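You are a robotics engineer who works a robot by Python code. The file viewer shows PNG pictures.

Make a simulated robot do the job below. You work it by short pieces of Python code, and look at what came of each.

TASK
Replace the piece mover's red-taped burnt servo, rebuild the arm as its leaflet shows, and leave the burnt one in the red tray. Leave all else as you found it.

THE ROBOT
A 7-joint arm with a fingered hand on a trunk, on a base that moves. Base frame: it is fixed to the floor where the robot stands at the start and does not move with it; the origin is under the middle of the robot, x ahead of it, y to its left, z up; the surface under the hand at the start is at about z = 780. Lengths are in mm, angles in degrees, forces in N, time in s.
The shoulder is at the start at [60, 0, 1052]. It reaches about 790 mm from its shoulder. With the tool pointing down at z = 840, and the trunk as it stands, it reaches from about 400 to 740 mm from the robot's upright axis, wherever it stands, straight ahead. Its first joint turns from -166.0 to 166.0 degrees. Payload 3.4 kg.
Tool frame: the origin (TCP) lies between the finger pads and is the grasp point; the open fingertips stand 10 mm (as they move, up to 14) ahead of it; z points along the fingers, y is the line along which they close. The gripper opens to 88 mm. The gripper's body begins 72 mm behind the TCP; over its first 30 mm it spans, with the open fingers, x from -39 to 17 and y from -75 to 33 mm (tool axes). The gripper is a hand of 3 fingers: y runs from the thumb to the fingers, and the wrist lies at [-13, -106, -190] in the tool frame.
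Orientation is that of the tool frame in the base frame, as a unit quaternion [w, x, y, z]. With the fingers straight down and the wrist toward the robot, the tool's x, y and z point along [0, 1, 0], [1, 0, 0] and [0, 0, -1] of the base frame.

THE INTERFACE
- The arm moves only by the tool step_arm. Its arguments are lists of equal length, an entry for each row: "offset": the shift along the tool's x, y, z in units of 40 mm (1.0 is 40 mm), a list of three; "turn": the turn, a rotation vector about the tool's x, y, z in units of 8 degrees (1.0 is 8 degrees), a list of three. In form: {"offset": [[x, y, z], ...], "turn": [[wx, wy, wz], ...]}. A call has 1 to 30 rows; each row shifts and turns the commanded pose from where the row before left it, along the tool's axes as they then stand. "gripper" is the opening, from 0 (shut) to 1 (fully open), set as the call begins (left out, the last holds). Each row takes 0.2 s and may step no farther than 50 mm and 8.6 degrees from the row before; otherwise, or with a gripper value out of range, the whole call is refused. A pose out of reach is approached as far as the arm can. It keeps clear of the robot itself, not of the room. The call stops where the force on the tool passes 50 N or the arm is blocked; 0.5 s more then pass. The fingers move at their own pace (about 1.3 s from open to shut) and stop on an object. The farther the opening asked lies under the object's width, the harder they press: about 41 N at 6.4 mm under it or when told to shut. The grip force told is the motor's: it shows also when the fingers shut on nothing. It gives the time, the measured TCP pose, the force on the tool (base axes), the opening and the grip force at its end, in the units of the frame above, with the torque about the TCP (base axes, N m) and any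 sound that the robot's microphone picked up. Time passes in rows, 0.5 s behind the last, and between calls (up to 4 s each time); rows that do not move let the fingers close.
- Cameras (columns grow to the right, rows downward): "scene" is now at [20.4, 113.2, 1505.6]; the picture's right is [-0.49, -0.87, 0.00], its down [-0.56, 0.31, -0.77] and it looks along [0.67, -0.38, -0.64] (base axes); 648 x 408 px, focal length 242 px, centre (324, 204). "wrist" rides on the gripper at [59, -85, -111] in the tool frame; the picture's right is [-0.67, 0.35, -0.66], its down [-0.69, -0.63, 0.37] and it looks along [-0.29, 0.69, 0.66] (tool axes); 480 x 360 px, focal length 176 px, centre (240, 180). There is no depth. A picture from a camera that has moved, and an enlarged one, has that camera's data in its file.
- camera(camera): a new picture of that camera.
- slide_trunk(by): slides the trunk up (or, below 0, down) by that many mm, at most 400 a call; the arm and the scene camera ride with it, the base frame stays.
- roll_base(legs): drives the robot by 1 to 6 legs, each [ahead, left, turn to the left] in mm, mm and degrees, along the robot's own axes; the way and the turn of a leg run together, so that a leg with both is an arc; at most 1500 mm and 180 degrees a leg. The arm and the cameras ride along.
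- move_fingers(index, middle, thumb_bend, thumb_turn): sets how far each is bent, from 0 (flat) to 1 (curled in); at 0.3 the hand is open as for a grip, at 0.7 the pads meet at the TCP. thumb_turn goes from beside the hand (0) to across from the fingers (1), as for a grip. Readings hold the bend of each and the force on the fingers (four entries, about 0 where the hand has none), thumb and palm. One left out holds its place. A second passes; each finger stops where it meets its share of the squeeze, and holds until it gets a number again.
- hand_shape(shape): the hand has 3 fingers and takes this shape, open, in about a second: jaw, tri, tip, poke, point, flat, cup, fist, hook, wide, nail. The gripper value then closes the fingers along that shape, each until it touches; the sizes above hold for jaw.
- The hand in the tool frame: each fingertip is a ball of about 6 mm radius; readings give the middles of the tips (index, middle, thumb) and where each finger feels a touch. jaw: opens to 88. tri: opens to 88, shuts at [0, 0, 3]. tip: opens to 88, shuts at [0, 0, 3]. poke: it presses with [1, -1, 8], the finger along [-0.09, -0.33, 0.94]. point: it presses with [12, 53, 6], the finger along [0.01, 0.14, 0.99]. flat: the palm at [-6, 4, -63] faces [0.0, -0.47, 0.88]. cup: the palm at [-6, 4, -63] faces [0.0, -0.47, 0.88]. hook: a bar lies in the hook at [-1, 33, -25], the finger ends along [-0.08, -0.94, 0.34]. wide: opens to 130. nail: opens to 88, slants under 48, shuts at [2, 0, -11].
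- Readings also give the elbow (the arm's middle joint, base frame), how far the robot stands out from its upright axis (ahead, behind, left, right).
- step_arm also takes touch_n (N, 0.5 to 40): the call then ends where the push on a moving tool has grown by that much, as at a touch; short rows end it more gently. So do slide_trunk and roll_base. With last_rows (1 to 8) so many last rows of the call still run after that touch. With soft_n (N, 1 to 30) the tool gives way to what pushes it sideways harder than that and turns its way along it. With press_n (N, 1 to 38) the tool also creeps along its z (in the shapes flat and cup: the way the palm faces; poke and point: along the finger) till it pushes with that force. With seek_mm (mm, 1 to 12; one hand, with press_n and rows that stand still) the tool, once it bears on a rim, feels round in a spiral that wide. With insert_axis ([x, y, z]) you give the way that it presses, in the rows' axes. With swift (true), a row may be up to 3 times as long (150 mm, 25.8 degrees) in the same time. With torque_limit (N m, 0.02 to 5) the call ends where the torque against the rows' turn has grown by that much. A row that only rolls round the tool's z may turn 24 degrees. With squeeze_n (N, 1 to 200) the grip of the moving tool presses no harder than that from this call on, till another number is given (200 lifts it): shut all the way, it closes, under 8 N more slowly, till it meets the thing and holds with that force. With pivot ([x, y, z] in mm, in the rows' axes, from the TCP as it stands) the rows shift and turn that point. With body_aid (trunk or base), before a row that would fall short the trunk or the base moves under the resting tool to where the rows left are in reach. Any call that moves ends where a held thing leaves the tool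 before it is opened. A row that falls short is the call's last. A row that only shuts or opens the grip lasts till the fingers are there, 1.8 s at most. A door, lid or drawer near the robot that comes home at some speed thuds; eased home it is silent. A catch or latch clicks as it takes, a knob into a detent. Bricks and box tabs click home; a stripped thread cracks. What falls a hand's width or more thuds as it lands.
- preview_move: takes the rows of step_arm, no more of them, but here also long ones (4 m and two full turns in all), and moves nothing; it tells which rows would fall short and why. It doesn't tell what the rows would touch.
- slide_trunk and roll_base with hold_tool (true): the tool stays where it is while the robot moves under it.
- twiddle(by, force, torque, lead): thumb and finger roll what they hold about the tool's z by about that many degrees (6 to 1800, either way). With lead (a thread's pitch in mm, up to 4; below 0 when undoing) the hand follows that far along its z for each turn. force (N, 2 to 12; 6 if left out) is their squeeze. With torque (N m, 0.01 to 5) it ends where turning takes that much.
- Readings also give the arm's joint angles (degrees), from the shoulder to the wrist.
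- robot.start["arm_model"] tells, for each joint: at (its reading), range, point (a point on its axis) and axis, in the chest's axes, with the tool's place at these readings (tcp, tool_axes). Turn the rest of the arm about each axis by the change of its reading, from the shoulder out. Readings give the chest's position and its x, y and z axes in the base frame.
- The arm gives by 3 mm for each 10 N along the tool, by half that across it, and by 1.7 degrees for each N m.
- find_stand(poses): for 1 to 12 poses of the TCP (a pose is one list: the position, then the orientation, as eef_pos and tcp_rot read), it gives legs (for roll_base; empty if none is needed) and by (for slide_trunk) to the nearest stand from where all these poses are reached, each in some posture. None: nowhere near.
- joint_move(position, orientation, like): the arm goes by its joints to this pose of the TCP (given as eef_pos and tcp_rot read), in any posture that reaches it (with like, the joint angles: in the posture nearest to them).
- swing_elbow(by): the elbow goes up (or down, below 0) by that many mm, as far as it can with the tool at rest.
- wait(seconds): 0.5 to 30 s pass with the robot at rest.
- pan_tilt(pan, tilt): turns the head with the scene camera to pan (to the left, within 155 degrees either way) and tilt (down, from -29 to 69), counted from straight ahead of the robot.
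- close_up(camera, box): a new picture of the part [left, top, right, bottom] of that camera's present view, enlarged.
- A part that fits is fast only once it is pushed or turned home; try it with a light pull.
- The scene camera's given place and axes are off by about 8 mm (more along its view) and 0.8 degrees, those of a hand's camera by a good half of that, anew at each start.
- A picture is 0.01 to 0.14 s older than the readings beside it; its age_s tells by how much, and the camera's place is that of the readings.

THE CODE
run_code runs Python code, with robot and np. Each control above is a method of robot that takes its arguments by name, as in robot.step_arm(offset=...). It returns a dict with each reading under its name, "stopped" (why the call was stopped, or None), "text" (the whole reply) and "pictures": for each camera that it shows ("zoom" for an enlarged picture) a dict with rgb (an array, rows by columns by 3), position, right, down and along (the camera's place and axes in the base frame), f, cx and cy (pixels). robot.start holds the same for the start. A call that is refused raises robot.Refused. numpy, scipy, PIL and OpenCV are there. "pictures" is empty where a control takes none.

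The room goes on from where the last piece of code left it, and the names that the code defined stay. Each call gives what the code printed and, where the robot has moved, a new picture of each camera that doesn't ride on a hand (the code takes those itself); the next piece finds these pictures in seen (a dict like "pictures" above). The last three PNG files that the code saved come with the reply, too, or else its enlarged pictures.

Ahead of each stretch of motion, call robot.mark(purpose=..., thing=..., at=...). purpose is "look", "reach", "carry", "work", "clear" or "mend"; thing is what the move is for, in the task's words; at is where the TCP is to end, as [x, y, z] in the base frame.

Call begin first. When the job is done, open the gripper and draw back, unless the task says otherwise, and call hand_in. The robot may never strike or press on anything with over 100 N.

Request:
begin()

```text
The code runs in /workdir/runs/start0.
clock: 0.0
eef_pos: [426.2, 8.9, 941.8]
tcp_rot: [0.0, 0.707, 0.707, 0.0]
contact_force: [0.0, -0.2, 0.0]
torque: [0.0, 0.03, 0.01]
gripper_width: 87.7
finger_force: 0.1
shape: jaw
bend: [0.3, 0.3, 0.3, 0.97]
finger forces: [0.0, 0.0, 0.1, 0.0, 0.1, 0.0]
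fingertips: [[4.6, 48.7, 2.5], [-9.1, 50.4, 3.0], [0.0, -49.7, 0.9]]
joint angles: [13.0, -6.1, 11.9, 137.8, 8.8, 11.2, -8.8]
elbow: [67.4, 4.7, 1313.3]
trunk travel left (down, up): [-525.0, 65.0]
robot x, y, heading: [-1.2, -1.1, 0.0]
stands out: [490.0, 245.0, 240.0, 237.0]
chest position: [-0.8, 1.1, 1051.6]
chest axes: [[1.0, 0.0, 0.0005], [0.0, 1.0, -0.0005], [-0.0005, 0.0005, 1.0]]
head pan, tilt: [-29.3, 39.8]
at 0 s; pictures: scene
```

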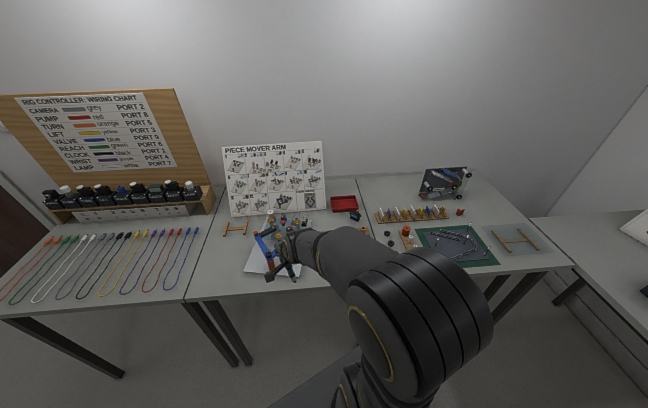

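```python
from PIL import Image
print(robot.start.keys())
for k,v in robot.start.items():
    if k not in('pictures','text'): print(k,v)
def save(p,name,scale=1):
    im=Image.fromarray(p['rgb'])
    if scale!=1: im=im.resize((int(im.width*scale),int(im.height*scale)),Image.LANCZOS)
    im.save(name)
r=robot.close_up(camera='scene',box=[215,135,335,220])
print(r['text'])
p=r['pictures']['zoom']; print(p['rgb'].shape,{k:v for k,v in p.items() if k!='rgb'})
save(p,'a.png')
r=robot.close_up(camera='scene',box=[215,195,375,295]); save(r['pictures']['zoom'],'b.png')
r=robot.camera(camera='wrist'); save(r['pictures']['wrist'],'c.png',2)
```

```text
dict_keys(['stopped', 'text', 'clock', 'eef_pos', 'tcp_rot', 'contact_force', 'torque', 'gripper_width', 'finger_force', 'shape', 'bend', 'finger forces', 'fingertips', 'joint angles', 'elbow', 'trunk travel left (down, up)', 'robot x, y, heading', 'stands out', 'chest position', 'chest axes', 'head pan, tilt', 'pictures', 'arm_model'])
stopped None
clock 0.0
eef_pos [426.2, 8.9, 941.8]
tcp_rot [0.0, 0.707, 0.707, 0.0]
contact_force [0.0, -0.2, 0.0]
torque [0.0, 0.03, 0.01]
gripper_width 87.7
finger_force 0.1
shape jaw
bend [0.3, 0.3, 0.3, 0.97]
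finger forces [0.0, 0.0, 0.1, 0.0, 0.1, 0.0]
fingertips [[4.6, 48.7, 2.5], [-9.1, 50.4, 3.0], [0.0, -49.7, 0.9]]
joint angles [13.0, -6.1, 11.9, 137.8, 8.8, 11.2, -8.8]
elbow [67.4, 4.7, 1313.3]
trunk travel left (down, up) [-525.0, 65.0]
robot x, y, heading [-1.2, -1.1, 0.0]
stands out [490.0, 245.0, 240.0, 237.0]
chest position [-0.8, 1.1, 1051.6]
chest axes [[1.0, 0.0, 0.0005], [0.0, 1.0, -0.0005], [-0.0005, 0.0005, 1.0]]
head pan, tilt [-29.3, 39.8]
arm_model {'at': [12.99, -6.07, 11.88, 137.84, 8.8, 11.22, -8.83], 'range': [[-164.0, 164.0], [-84.0, 118.0], [-147.0, 147.0], [2.0, 147.0], [-164.0, 164.0], [-115.0, 115.0], [-172.0, 172.0]], 'point': [[60.5, -0.5, -153.2], [60.6, -0.6, 0.3], [52.6, 1.2, 78.0], [68.0, 4.9, 262.8], [164.7, 2.0, 221.8], [321.8, -4.2, 80.7], [363.9, -4.2, 24.8]], 'axis': [[-0.0005, 0.0005, -1.0], [0.2249, 0.9744, 0.0004], [-0.1025, 0.0232, 0.9945], [0.0206, 0.9996, -0.0212], [0.7435, -0.0295, -0.6681], [0.1226, 0.9881, 0.0928], [0.6013, 0.0004, -0.799]], 'slides': [False, False, False, False, False, False, False], 'tcp': [427.6, 8.6, -109.1], 'tool_axes': [[0.0, 1.0, 0.0005], [1.0, 0.0, -0.0006], [-0.0006, 0.0005, -1.0]]}
4.80 times; it has an f, cx and cy of its own
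(408, 648, 3) {'position': array([  20.4,  113.2, 1505.6]), 'right': array([-4.898e-01, -8.718e-01,  2.000e-04]), 'down': array([-0.5582,  0.3134, -0.7682]), 'along': array([ 0.6697, -0.3764, -0.6402]), 'f': 1162.8, 'cx': 559.2, 'cy': 331.2, 'age_s': 0.022}
at 0 s; pictures: a.png, b.png, c.png
```

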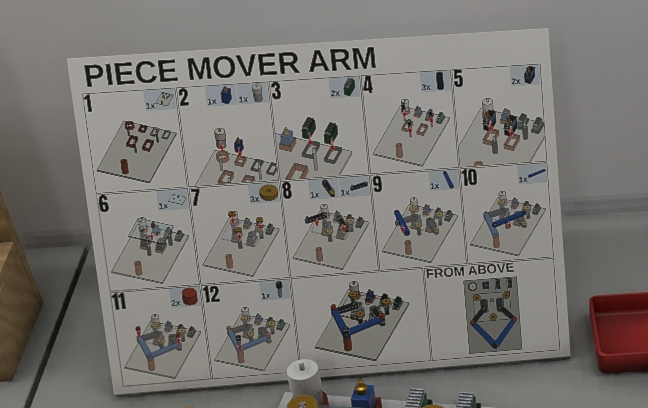

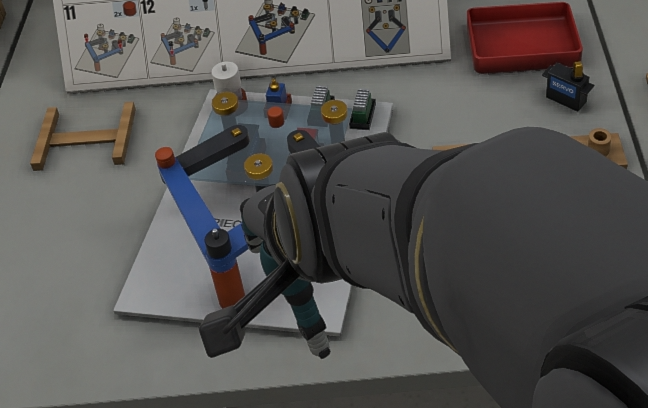

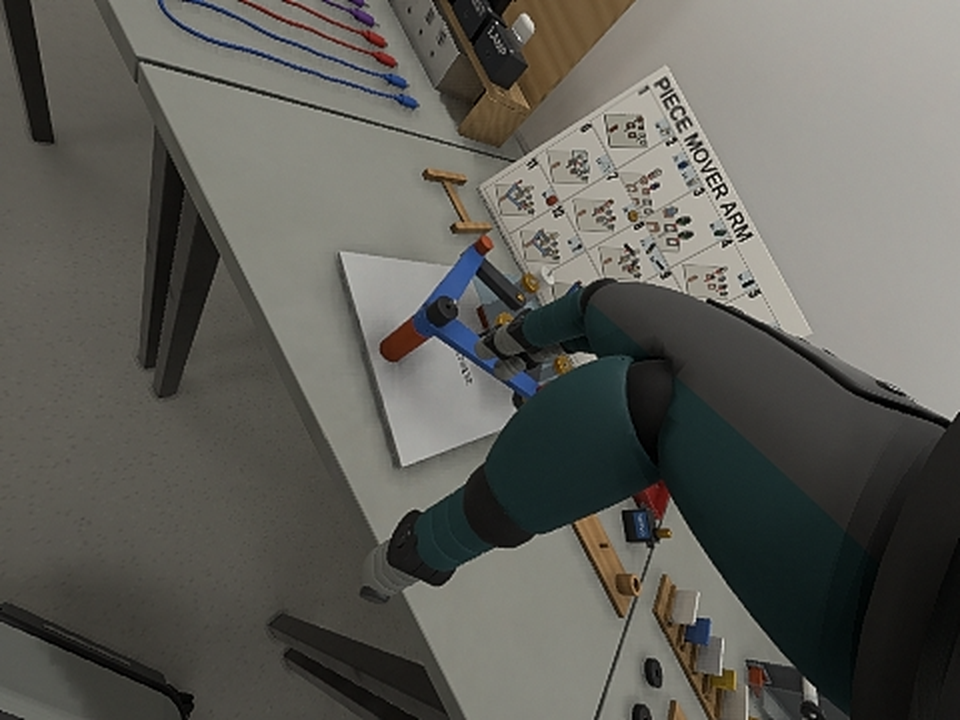

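```python
def zoom(cam,box,name,scale=1):
    r=robot.close_up(camera=cam,box=box); p=r['pictures']['zoom']; save(p,name,scale); return p
p=zoom('scene',[226,148,280,182],'a.png',2);print(p['rgb'].shape,p['f'])
p=zoom('scene',[274,146,328,180],'b.png',2)
p=zoom('scene',[228,170,282,204],'c.png',2)
```

```text
(408, 648, 3) 2907.0
at 0 s; pictures: a.png, b.png, c.png
```

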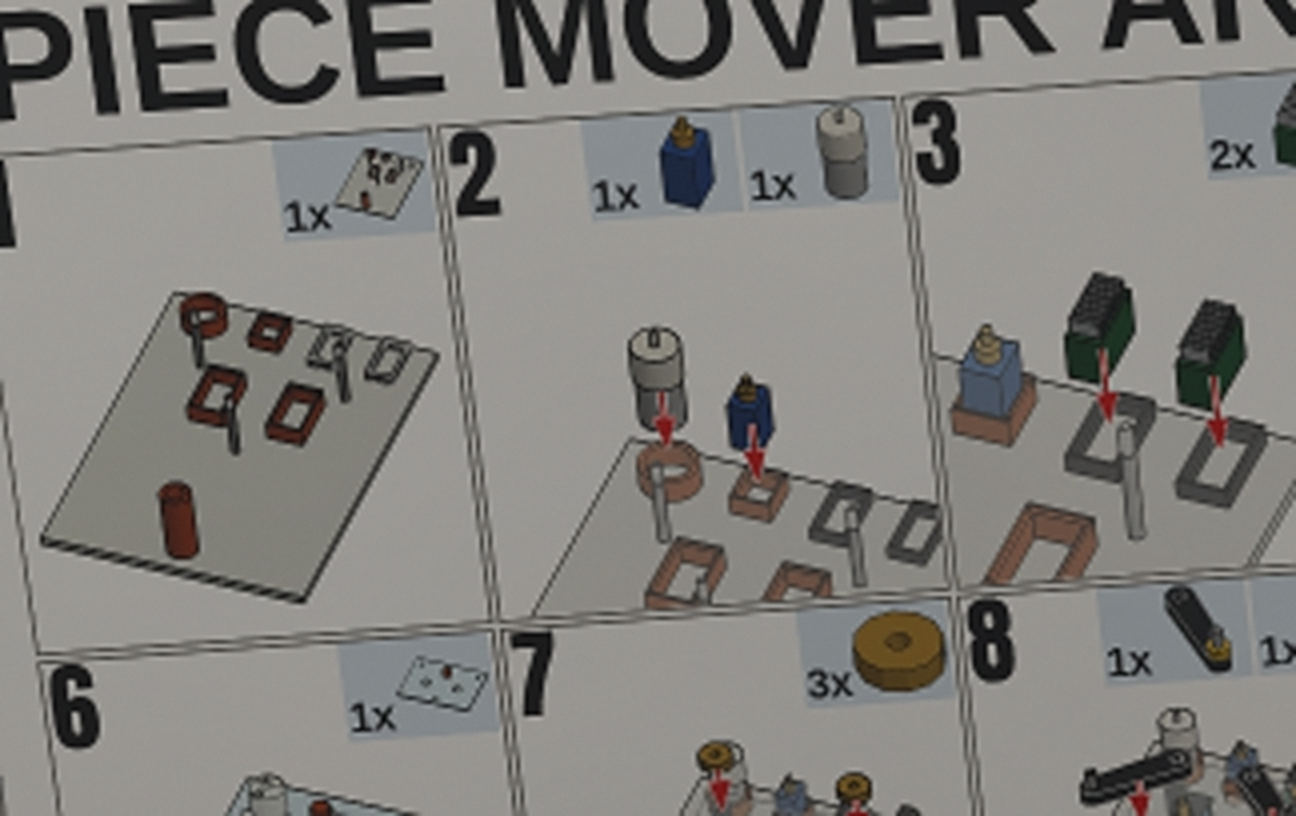

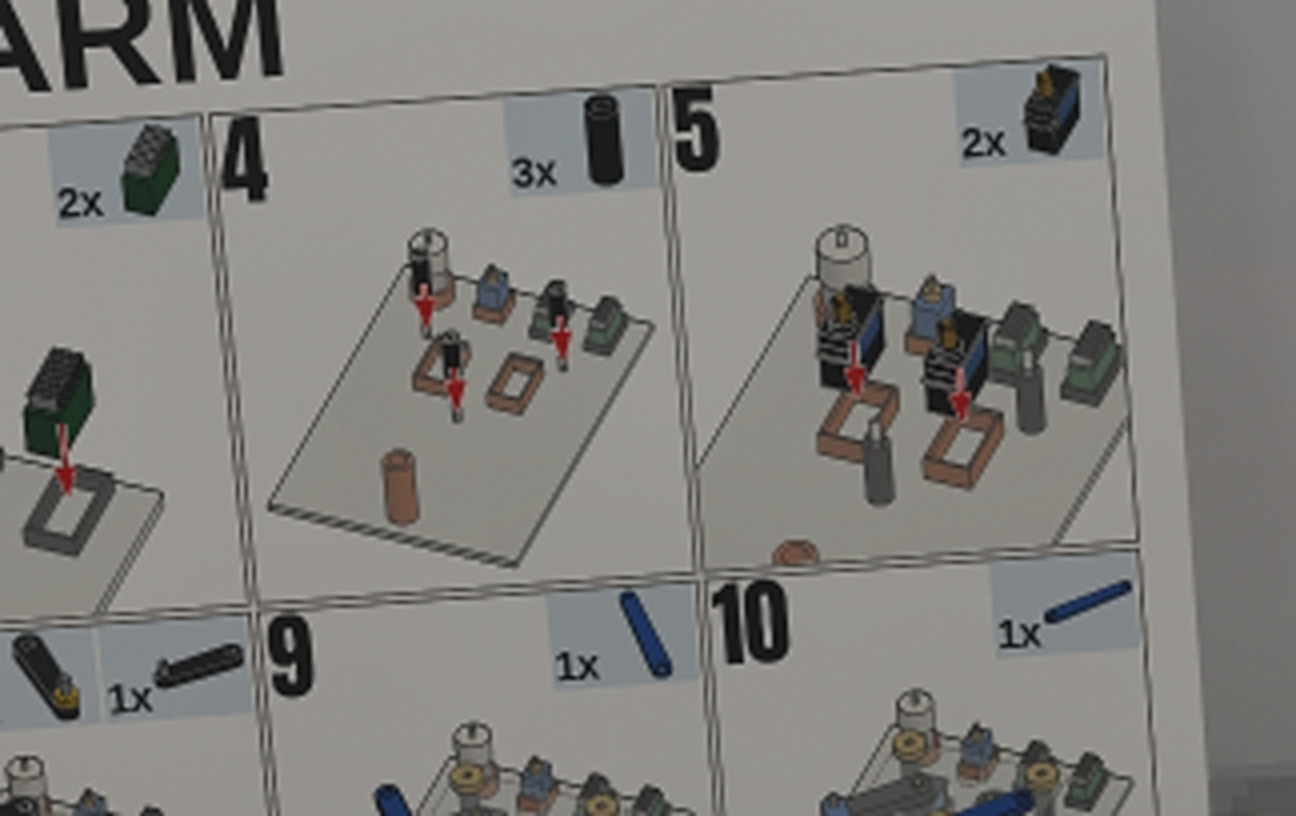

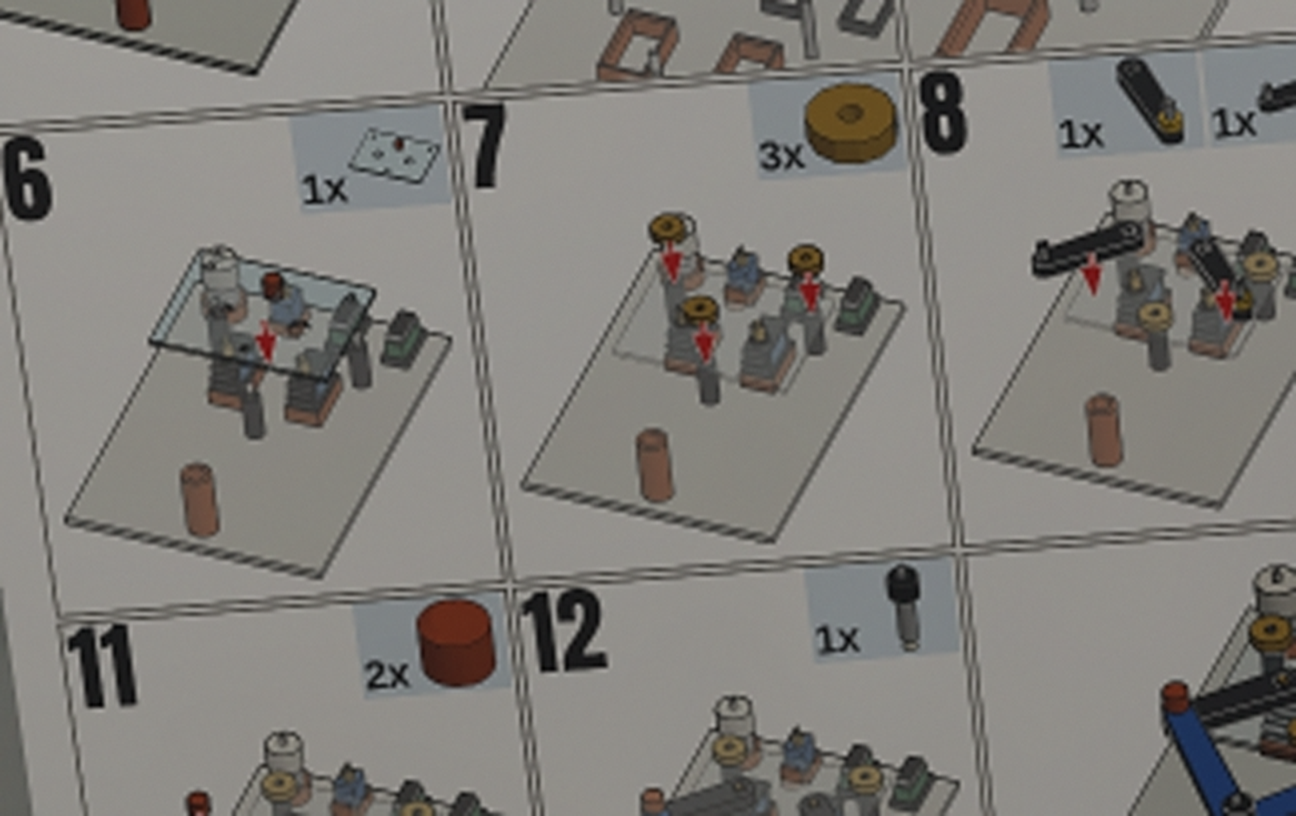

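```python
p=zoom('scene',[266,167,326,197],'a.png',2)
p=zoom('scene',[228,190,282,220],'b.png',2)
p=zoom('scene',[268,185,326,215],'c.png',2)
```

```text
at 0 s; pictures: a.png, b.png, c.png
```

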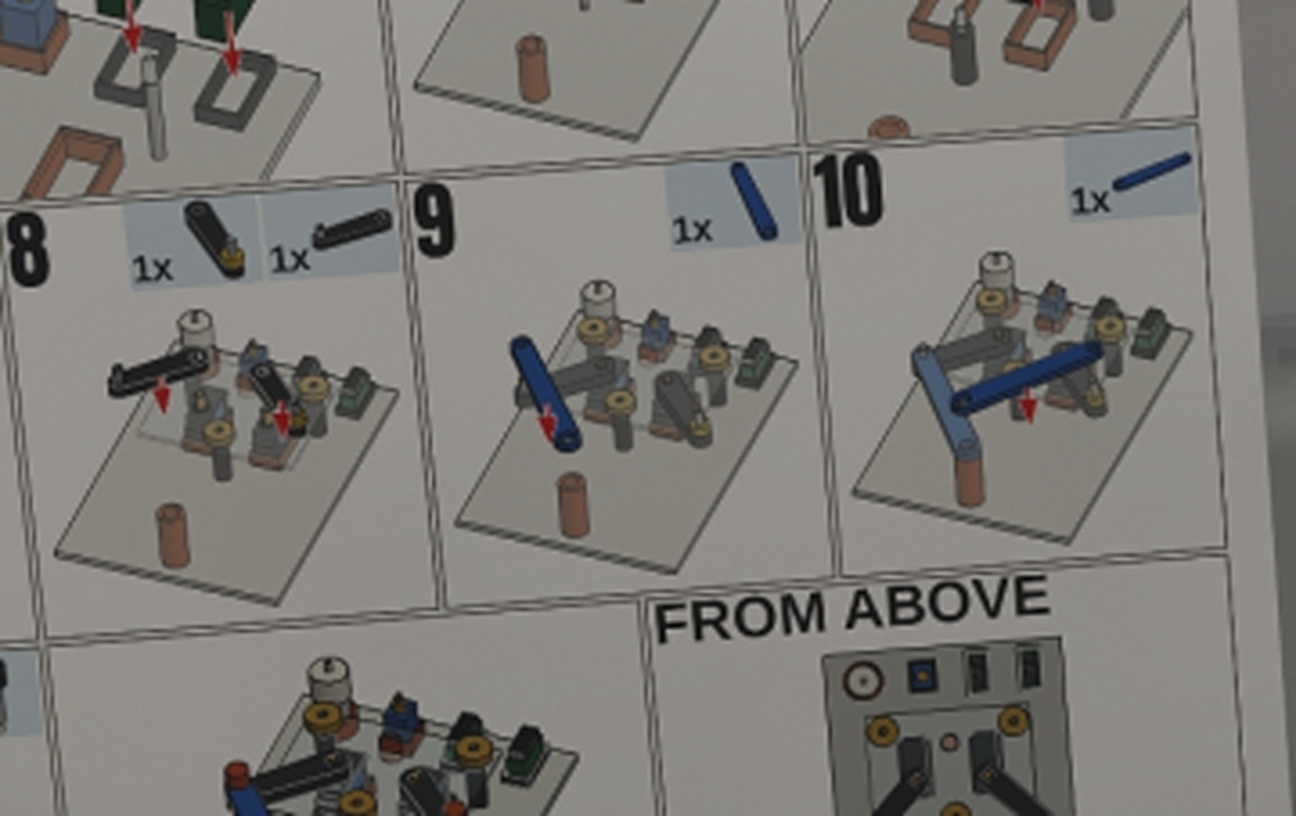

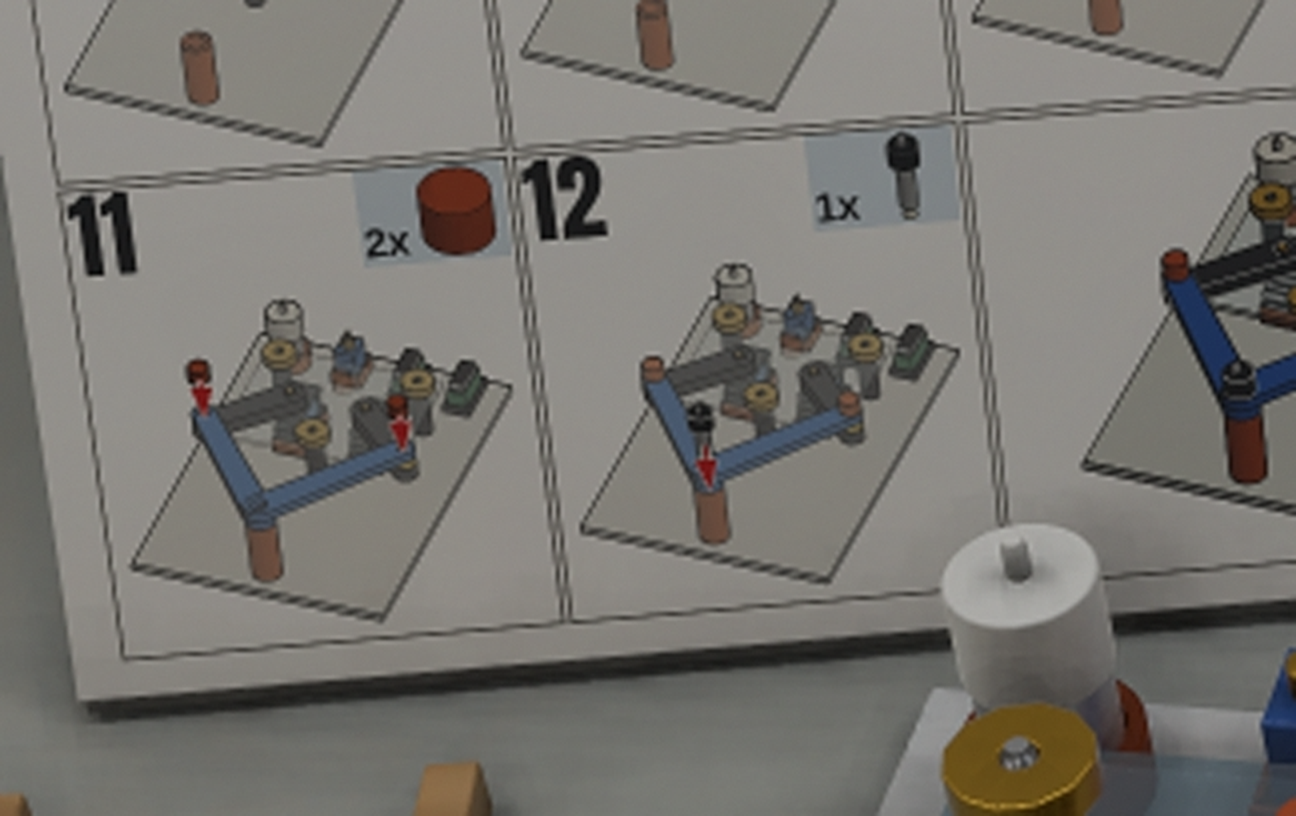

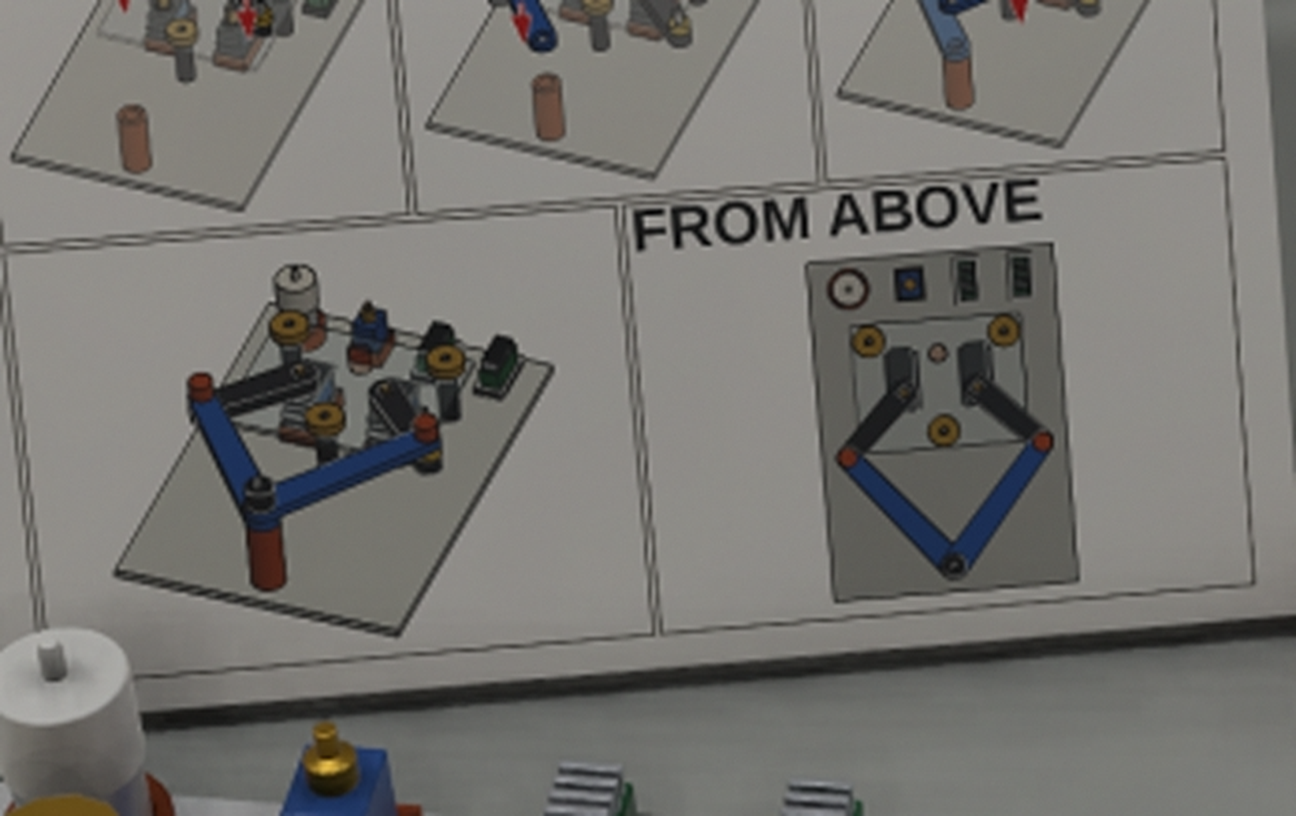

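```python
p=zoom('scene',[245,207,315,251],'a.png',2)
p=zoom('scene',[235,240,305,284],'b.png',2)
p=zoom('scene',[320,190,390,240],'c.png',2)
```

```text
at 0 s; pictures: a.png, b.png, c.png
```

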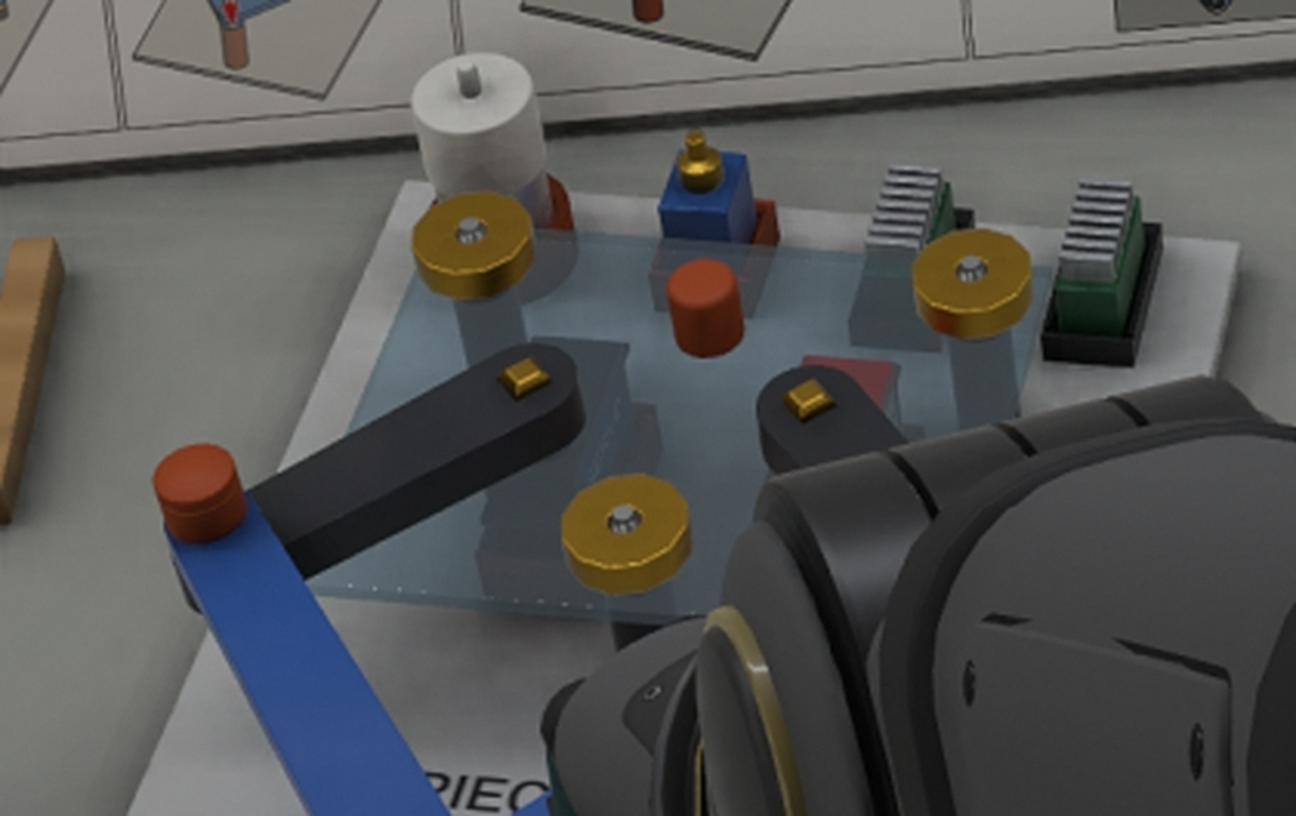

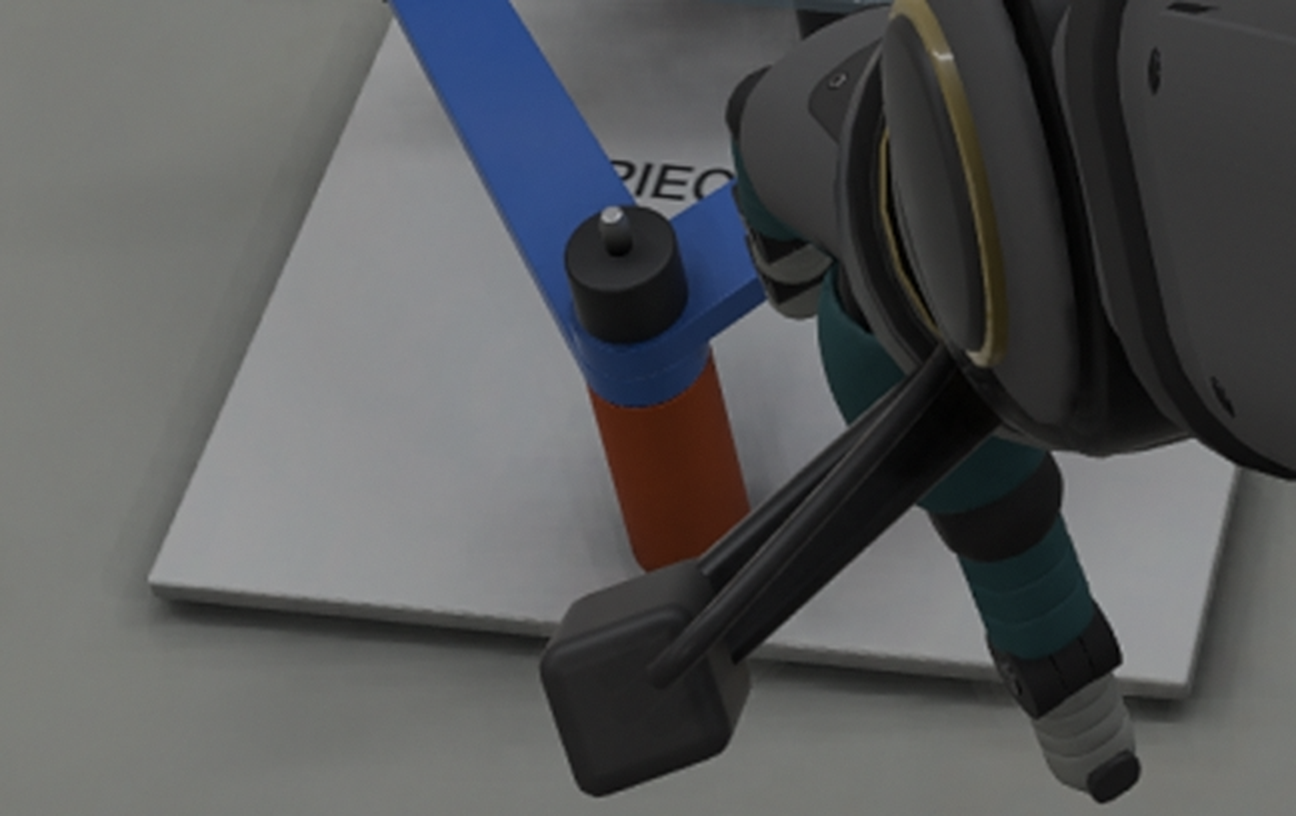

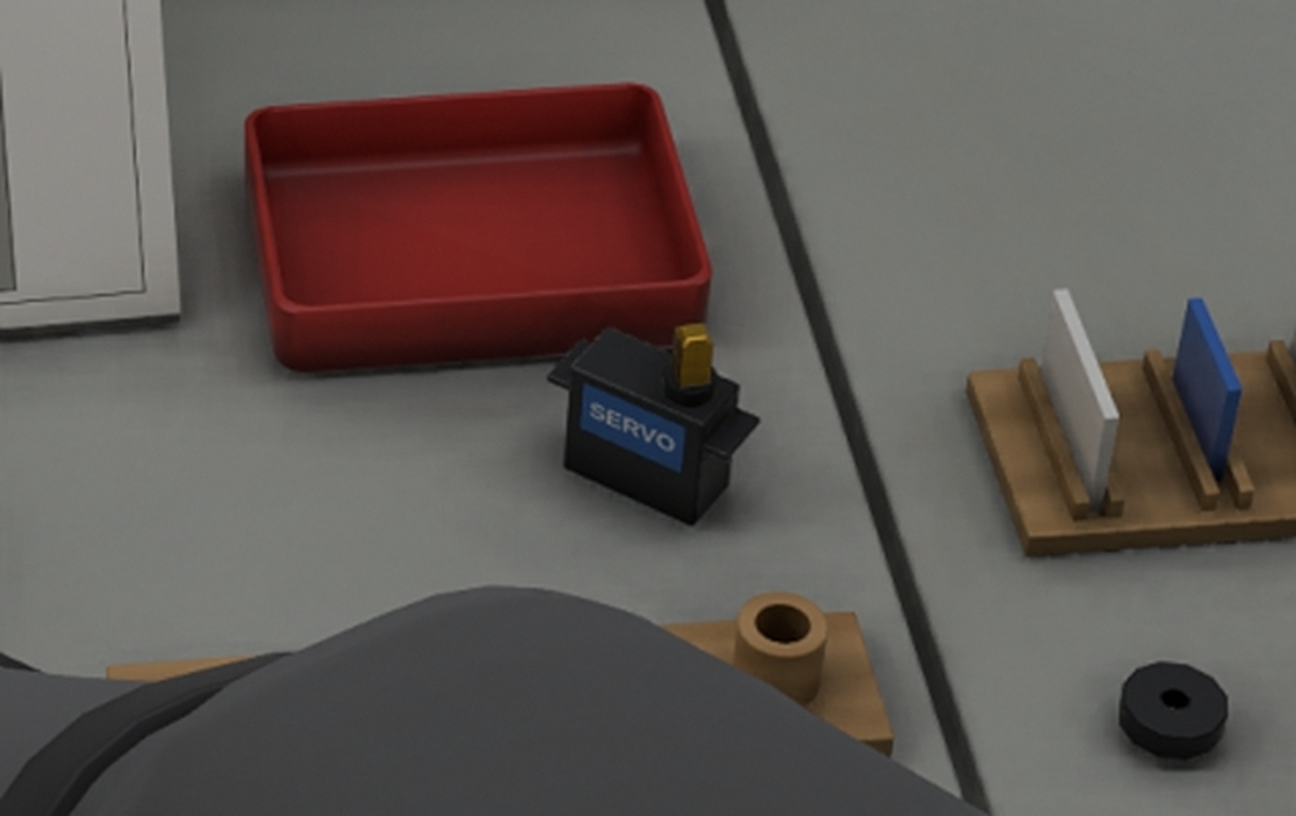

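```python
p=zoom('wrist',[180,100,300,190],'a.png',2);print(p['rgb'].shape,{k:v for k,v in p.items() if k!='rgb'})
p=zoom('wrist',[265,235,365,320],'b.png',2)
p=zoom('wrist',[200,145,300,220],'c.png',2)
```

```text
(360, 480, 3) {'position': array([ 341.9,   67.9, 1053.8]), 'right': array([ 0.3482, -0.6693,  0.6563]), 'down': array([-0.6296, -0.6857, -0.3653]), 'along': array([ 0.6945, -0.286 , -0.6602]), 'f': 704.2, 'cx': 240.0, 'cy': 320.0, 'age_s': 0.047}
at 0 s; pictures: a.png, b.png, c.png
```

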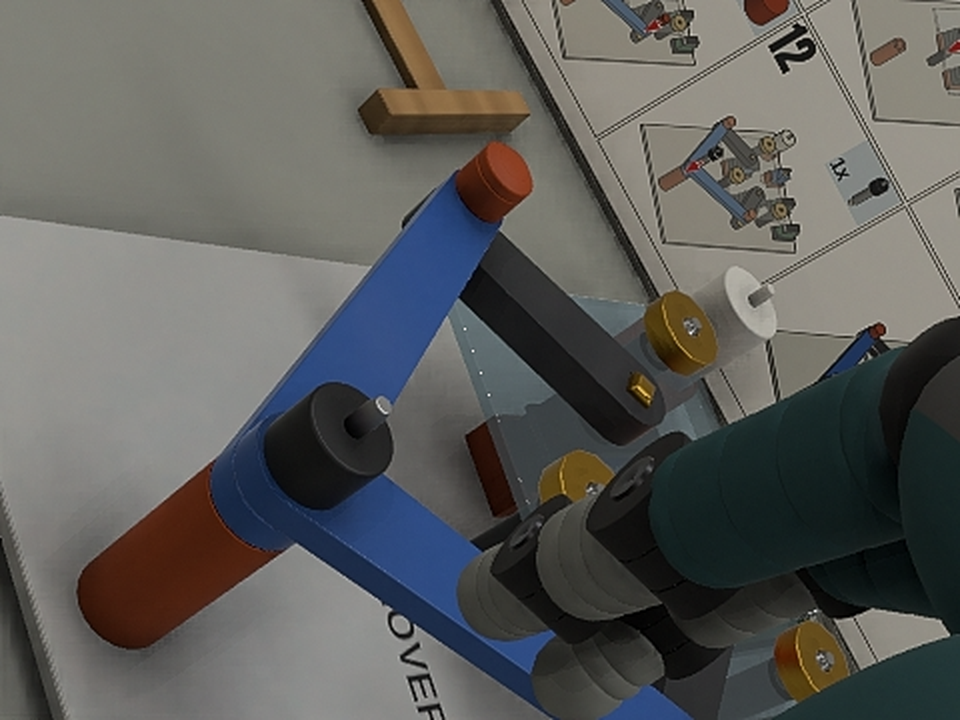

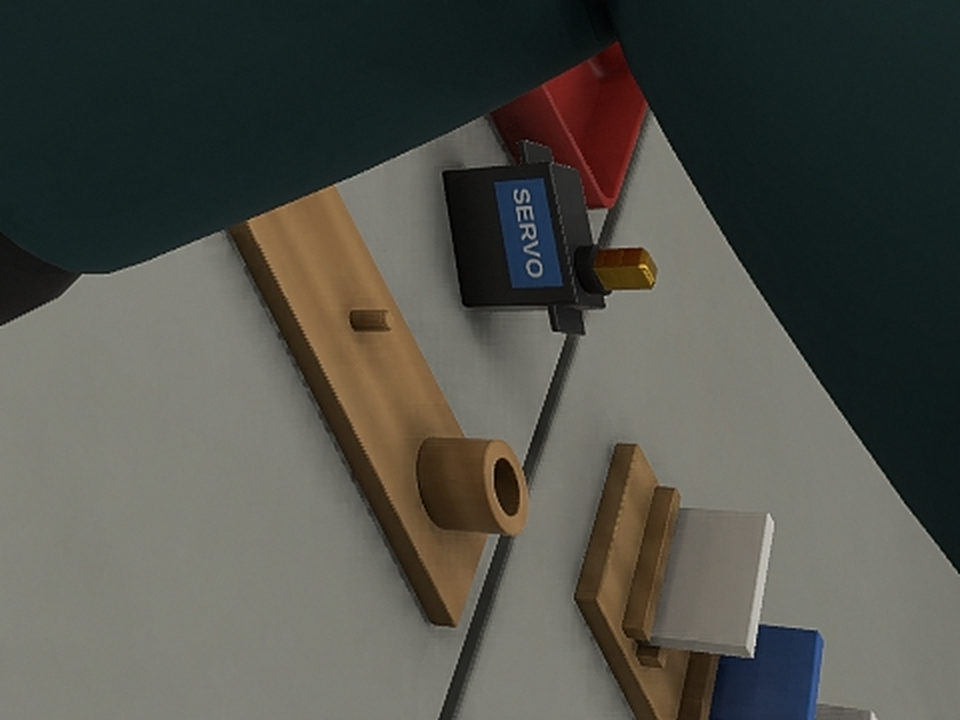

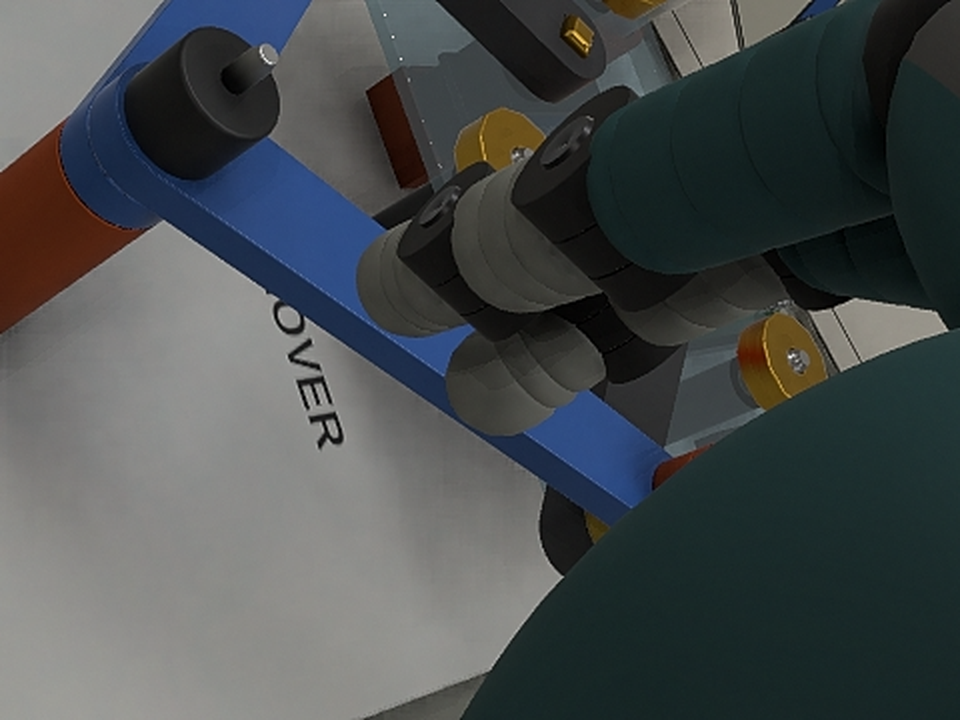

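```python
import time, pickle, cv2
from scipy.spatial.transform import Rotation as Rot
VIEWS={}
def q2R(q): return Rot.from_quat([q[1],q[2],q[3],q[0]]).as_matrix()
def R2q(R):
    q=Rot.from_matrix(R).as_quat(); return [q[3],q[0],q[1],q[2]]
STATE={'r':robot.start}
def mosaic(cam,box,name,Z=6):
    W,H=(648,408) if cam=='scene' else (480,360)
    w,h=W//Z,H//Z
    l,t,rr,b=box
    nx=int(np.ceil((rr-l)/w)); ny=int(np.ceil((b-t)/h))
    l=min(l,W-nx*w); t=min(t,H-ny*h)
    img=np.zeros((ny*H,nx*W,3),np.uint8)
    for j in range(ny):
        for i in range(nx):
            r=robot.close_up(camera=cam,box=[l+i*w,t+j*h,l+(i+1)*w,t+(j+1)*h]); p=r['pictures']['zoom']
            img[j*H:(j+1)*H,i*W:(i+1)*W]=p['rgb']
            if i==0 and j==0: v=dict(p)
    v['rgb']=img; v['cam']=cam; v['tcp']=np.array(STATE['r']['eef_pos']); v['q']=np.array(STATE['r']['tcp_rot']); v['state']={k:x for k,x in STATE['r'].items() if k!='pictures'}
    VIEWS[name]=v
    return v
t=time.time()
v=mosaic('scene',[210,165,426,301],'s0'); print(time.time()-t,v['rgb'].shape,{k:x for k,x in v.items() if k not in('rgb','state')})
v=mosaic('wrist',[160,60,400,360],'w0'); print(time.time()-t,v['rgb'].shape,{k:x for k,x in v.items() if k not in('rgb','state')})
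Image.fromarray(VIEWS['s0']['rgb']).save('a.png')
Image.fromarray(VIEWS['w0']['rgb']).save('b.png')
r=robot.close_up(camera='scene',box=[0,0,108,68]);print(r.keys())
```

```text
2.1869349479675293 (816, 1296, 3) {'position': array([  20.4,  113.2, 1505.6]), 'right': array([-4.898e-01, -8.718e-01,  2.000e-04]), 'down': array([-0.5582,  0.3134, -0.7682]), 'along': array([ 0.6697, -0.3764, -0.6402]), 'f': 1453.5, 'cx': 684.0, 'cy': 234.0, 'age_s': 0.022, 'cam': 'scene', 'tcp': array([426.2,   8.9, 941.8]), 'q': array([0.   , 0.707, 0.707, 0.   ])}
7.610671758651733 (1800, 1440, 3) {'position': array([ 341.9,   67.9, 1053.8]), 'right': array([ 0.3482, -0.6693,  0.6563]), 'down': array([-0.6296, -0.6857, -0.3653]), 'along': array([ 0.6945, -0.286 , -0.6602]), 'f': 1056.3, 'cx': 480.0, 'cy': 720.0, 'age_s': 0.047, 'cam': 'wrist', 'tcp': array([426.2,   8.9, 941.8]), 'q': array([0.   , 0.707, 0.707, 0.   ])}
dict_keys(['stopped', 'text', '6.00 times; it has an f, cx and cy of its own', 'pictures'])
at 0 s; pictures: a.png, b.png
```

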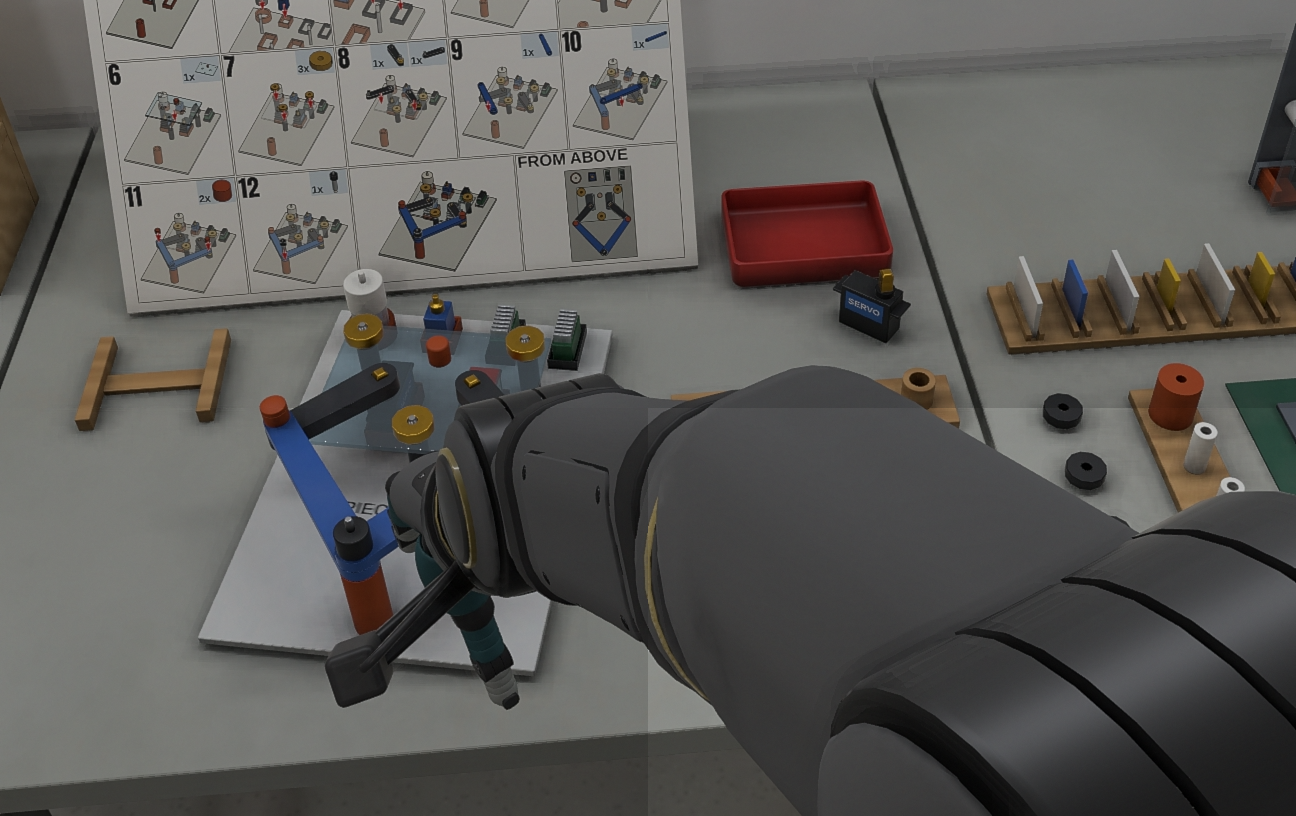

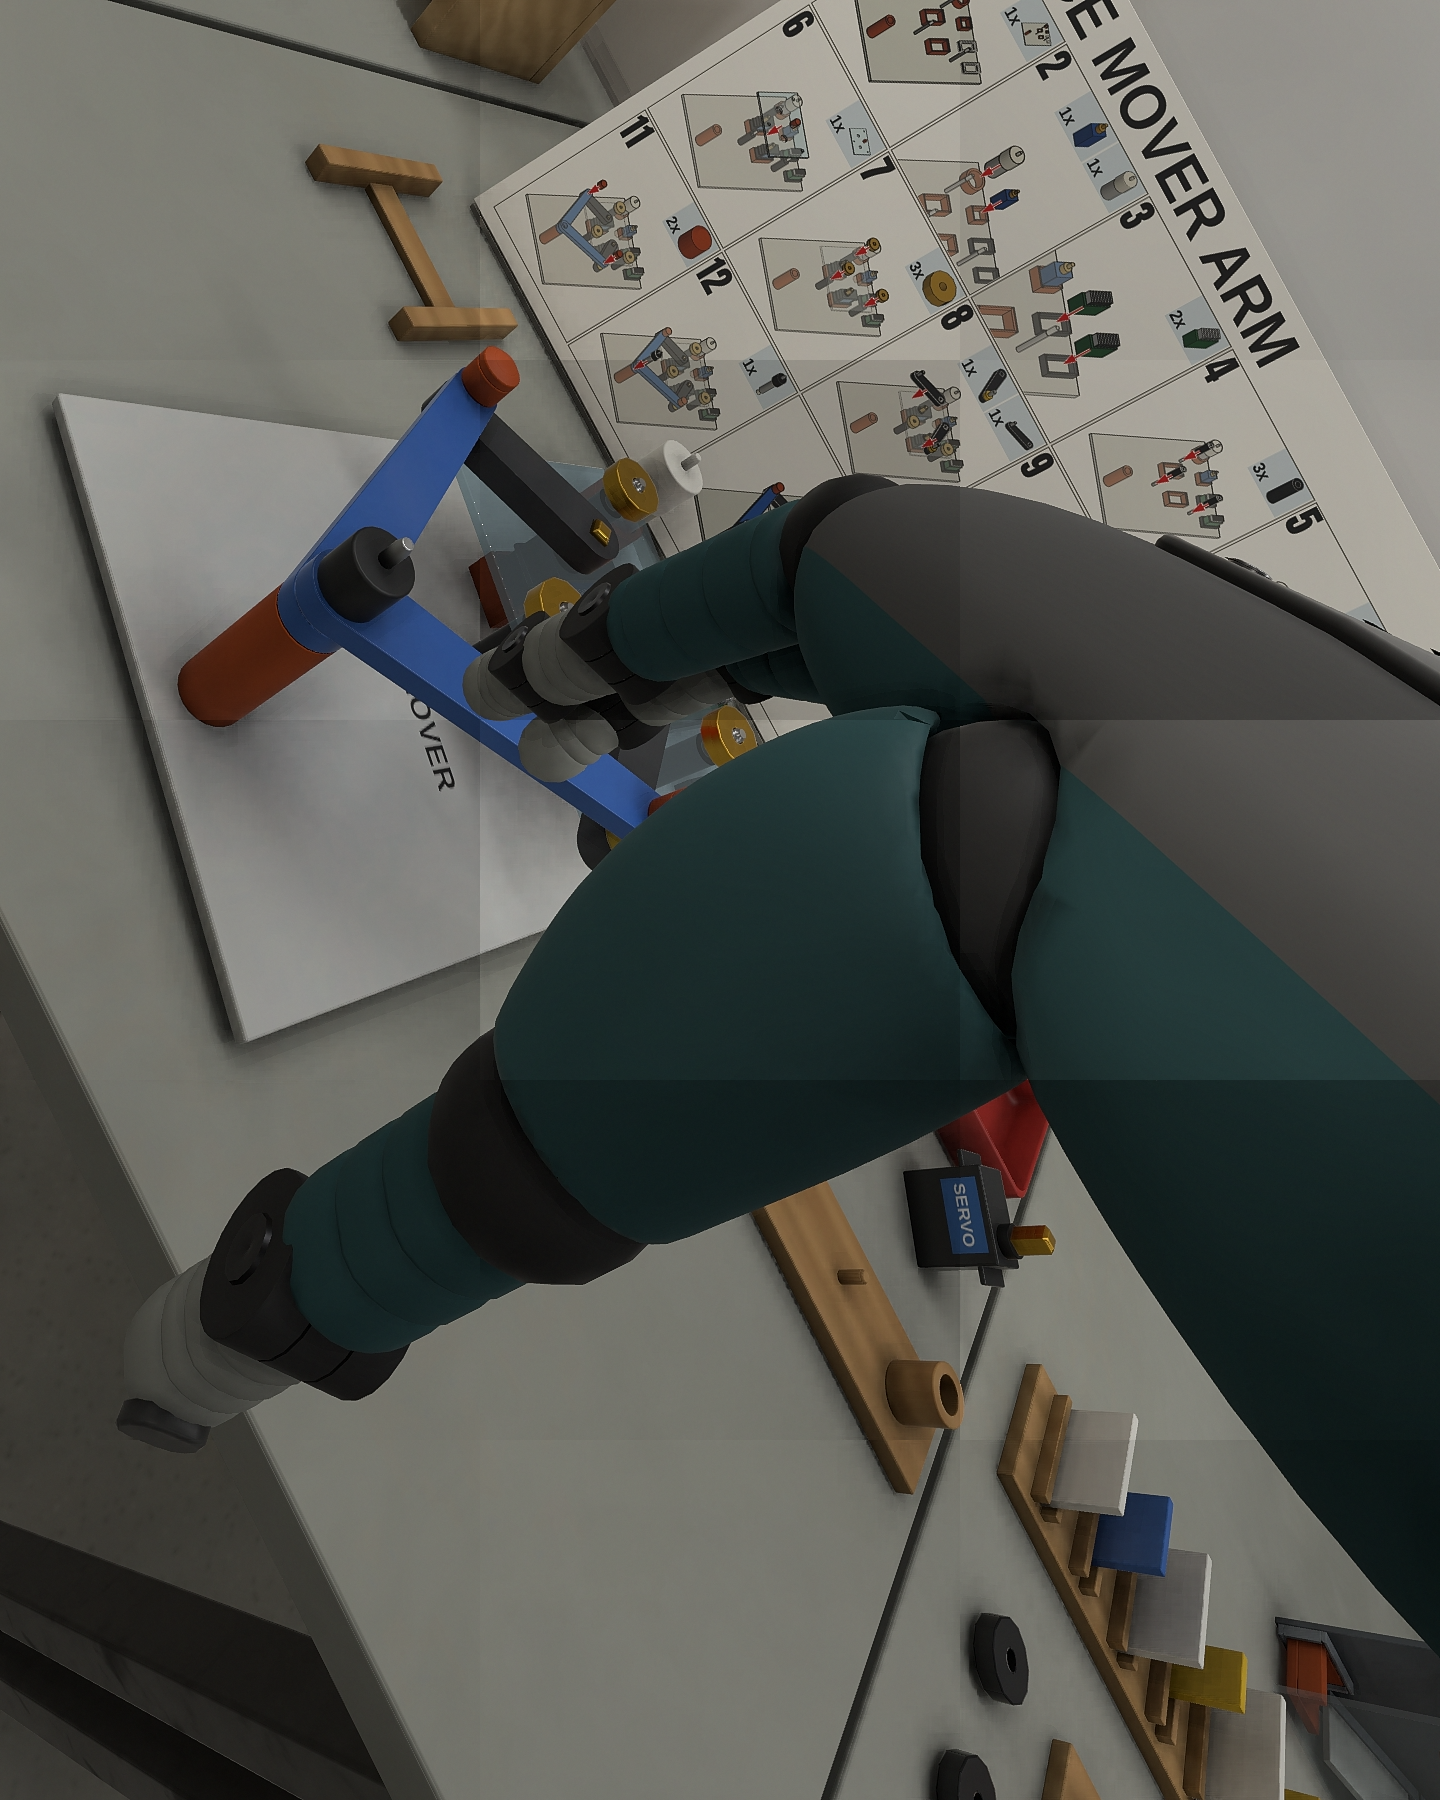

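```python
np.set_printoptions(precision=2,suppress=True,linewidth=150)
def ray(v,uv):
    if isinstance(v,str): v=VIEWS[v]
    d=v['along']+v['right']*(uv[0]-v['cx'])/v['f']+v['down']*(uv[1]-v['cy'])/v['f']
    return np.array(v['position'],float),d/np.linalg.norm(d)
def proj(v,P):
    if isinstance(v,str): v=VIEWS[v]
    d=np.array(P,float)-v['position']
    z=d@v['along']
    return np.stack([v['cx']+v['f']*(d@v['right'])/z,v['cy']+v['f']*(d@v['down'])/z],-1)
def onz(v,uv,z):
    o,d=ray(v,uv); return o+d*(z-o[2])/d[2]
def tri(obs):
    A=np.zeros((3,3));b=np.zeros(3);rs=[]
    for v,uv in obs:
        o,d=ray(v,uv);M=np.eye(3)-np.outer(d,d);A+=M;b+=M@o;rs.append((o,M))
    P=np.linalg.solve(A,b)
    return P,[float(np.round(np.linalg.norm(M@(P-o)),2)) for o,M in rs]
pts={'pin':((348,519.5),(408,544)),'capL':((274,405),(497,371)),'studL':((362,327),(641,484)),'studR':((525,338),(741,735)),'studF':((412,420),(565,605)),'shaftL':((380,373),(602,531)),'motor':((362,272),(697,457)),'bFL':((199,637),(58,394)),'bFR':((535,670),(247,1040)),'spare':((886,272),(1049,1241)),'socket':((919,378),(948,1394)),'leafletBL':((128,311),(474,202)),'disc':((1063,405),(1011,1659))}
for k,(a,b) in pts.items(): print(k,*tri([('s0',a),('w0',b)]))
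```

```text
pin [560.42  27.34 871.83] [4.96, 4.96]
capL [675.18  36.37 860.36] [5.8, 5.8]
studL [741.59 -41.57 837.44] [3.71, 3.71]
studR [ 685.99 -138.25  828.98] [0.49, 0.49]
studF [661.35 -43.51 822.36] [4.22, 4.22]
shaftL [699.14 -37.69 833.58] [4.04, 4.04]
motor [789.57 -58.96 842.01] [4.12, 4.12]
bFL [538.75 116.02 847.13] [4.4, 4.4]
bFR [478.29 -43.76 773.84] [7.09, 7.09]
spare [ 609.29 -383.02  833.96] [6.31, 6.31]
socket [ 534.56 -359.02  805.84] [6.98, 6.98]
leafletBL [882.31  91.39 794.06] [5.89, 5.89]
disc [ 474.97 -434.88  792.46] [8.82, 8.82]
at 0 s; pictures: none, as the robot has not moved
```

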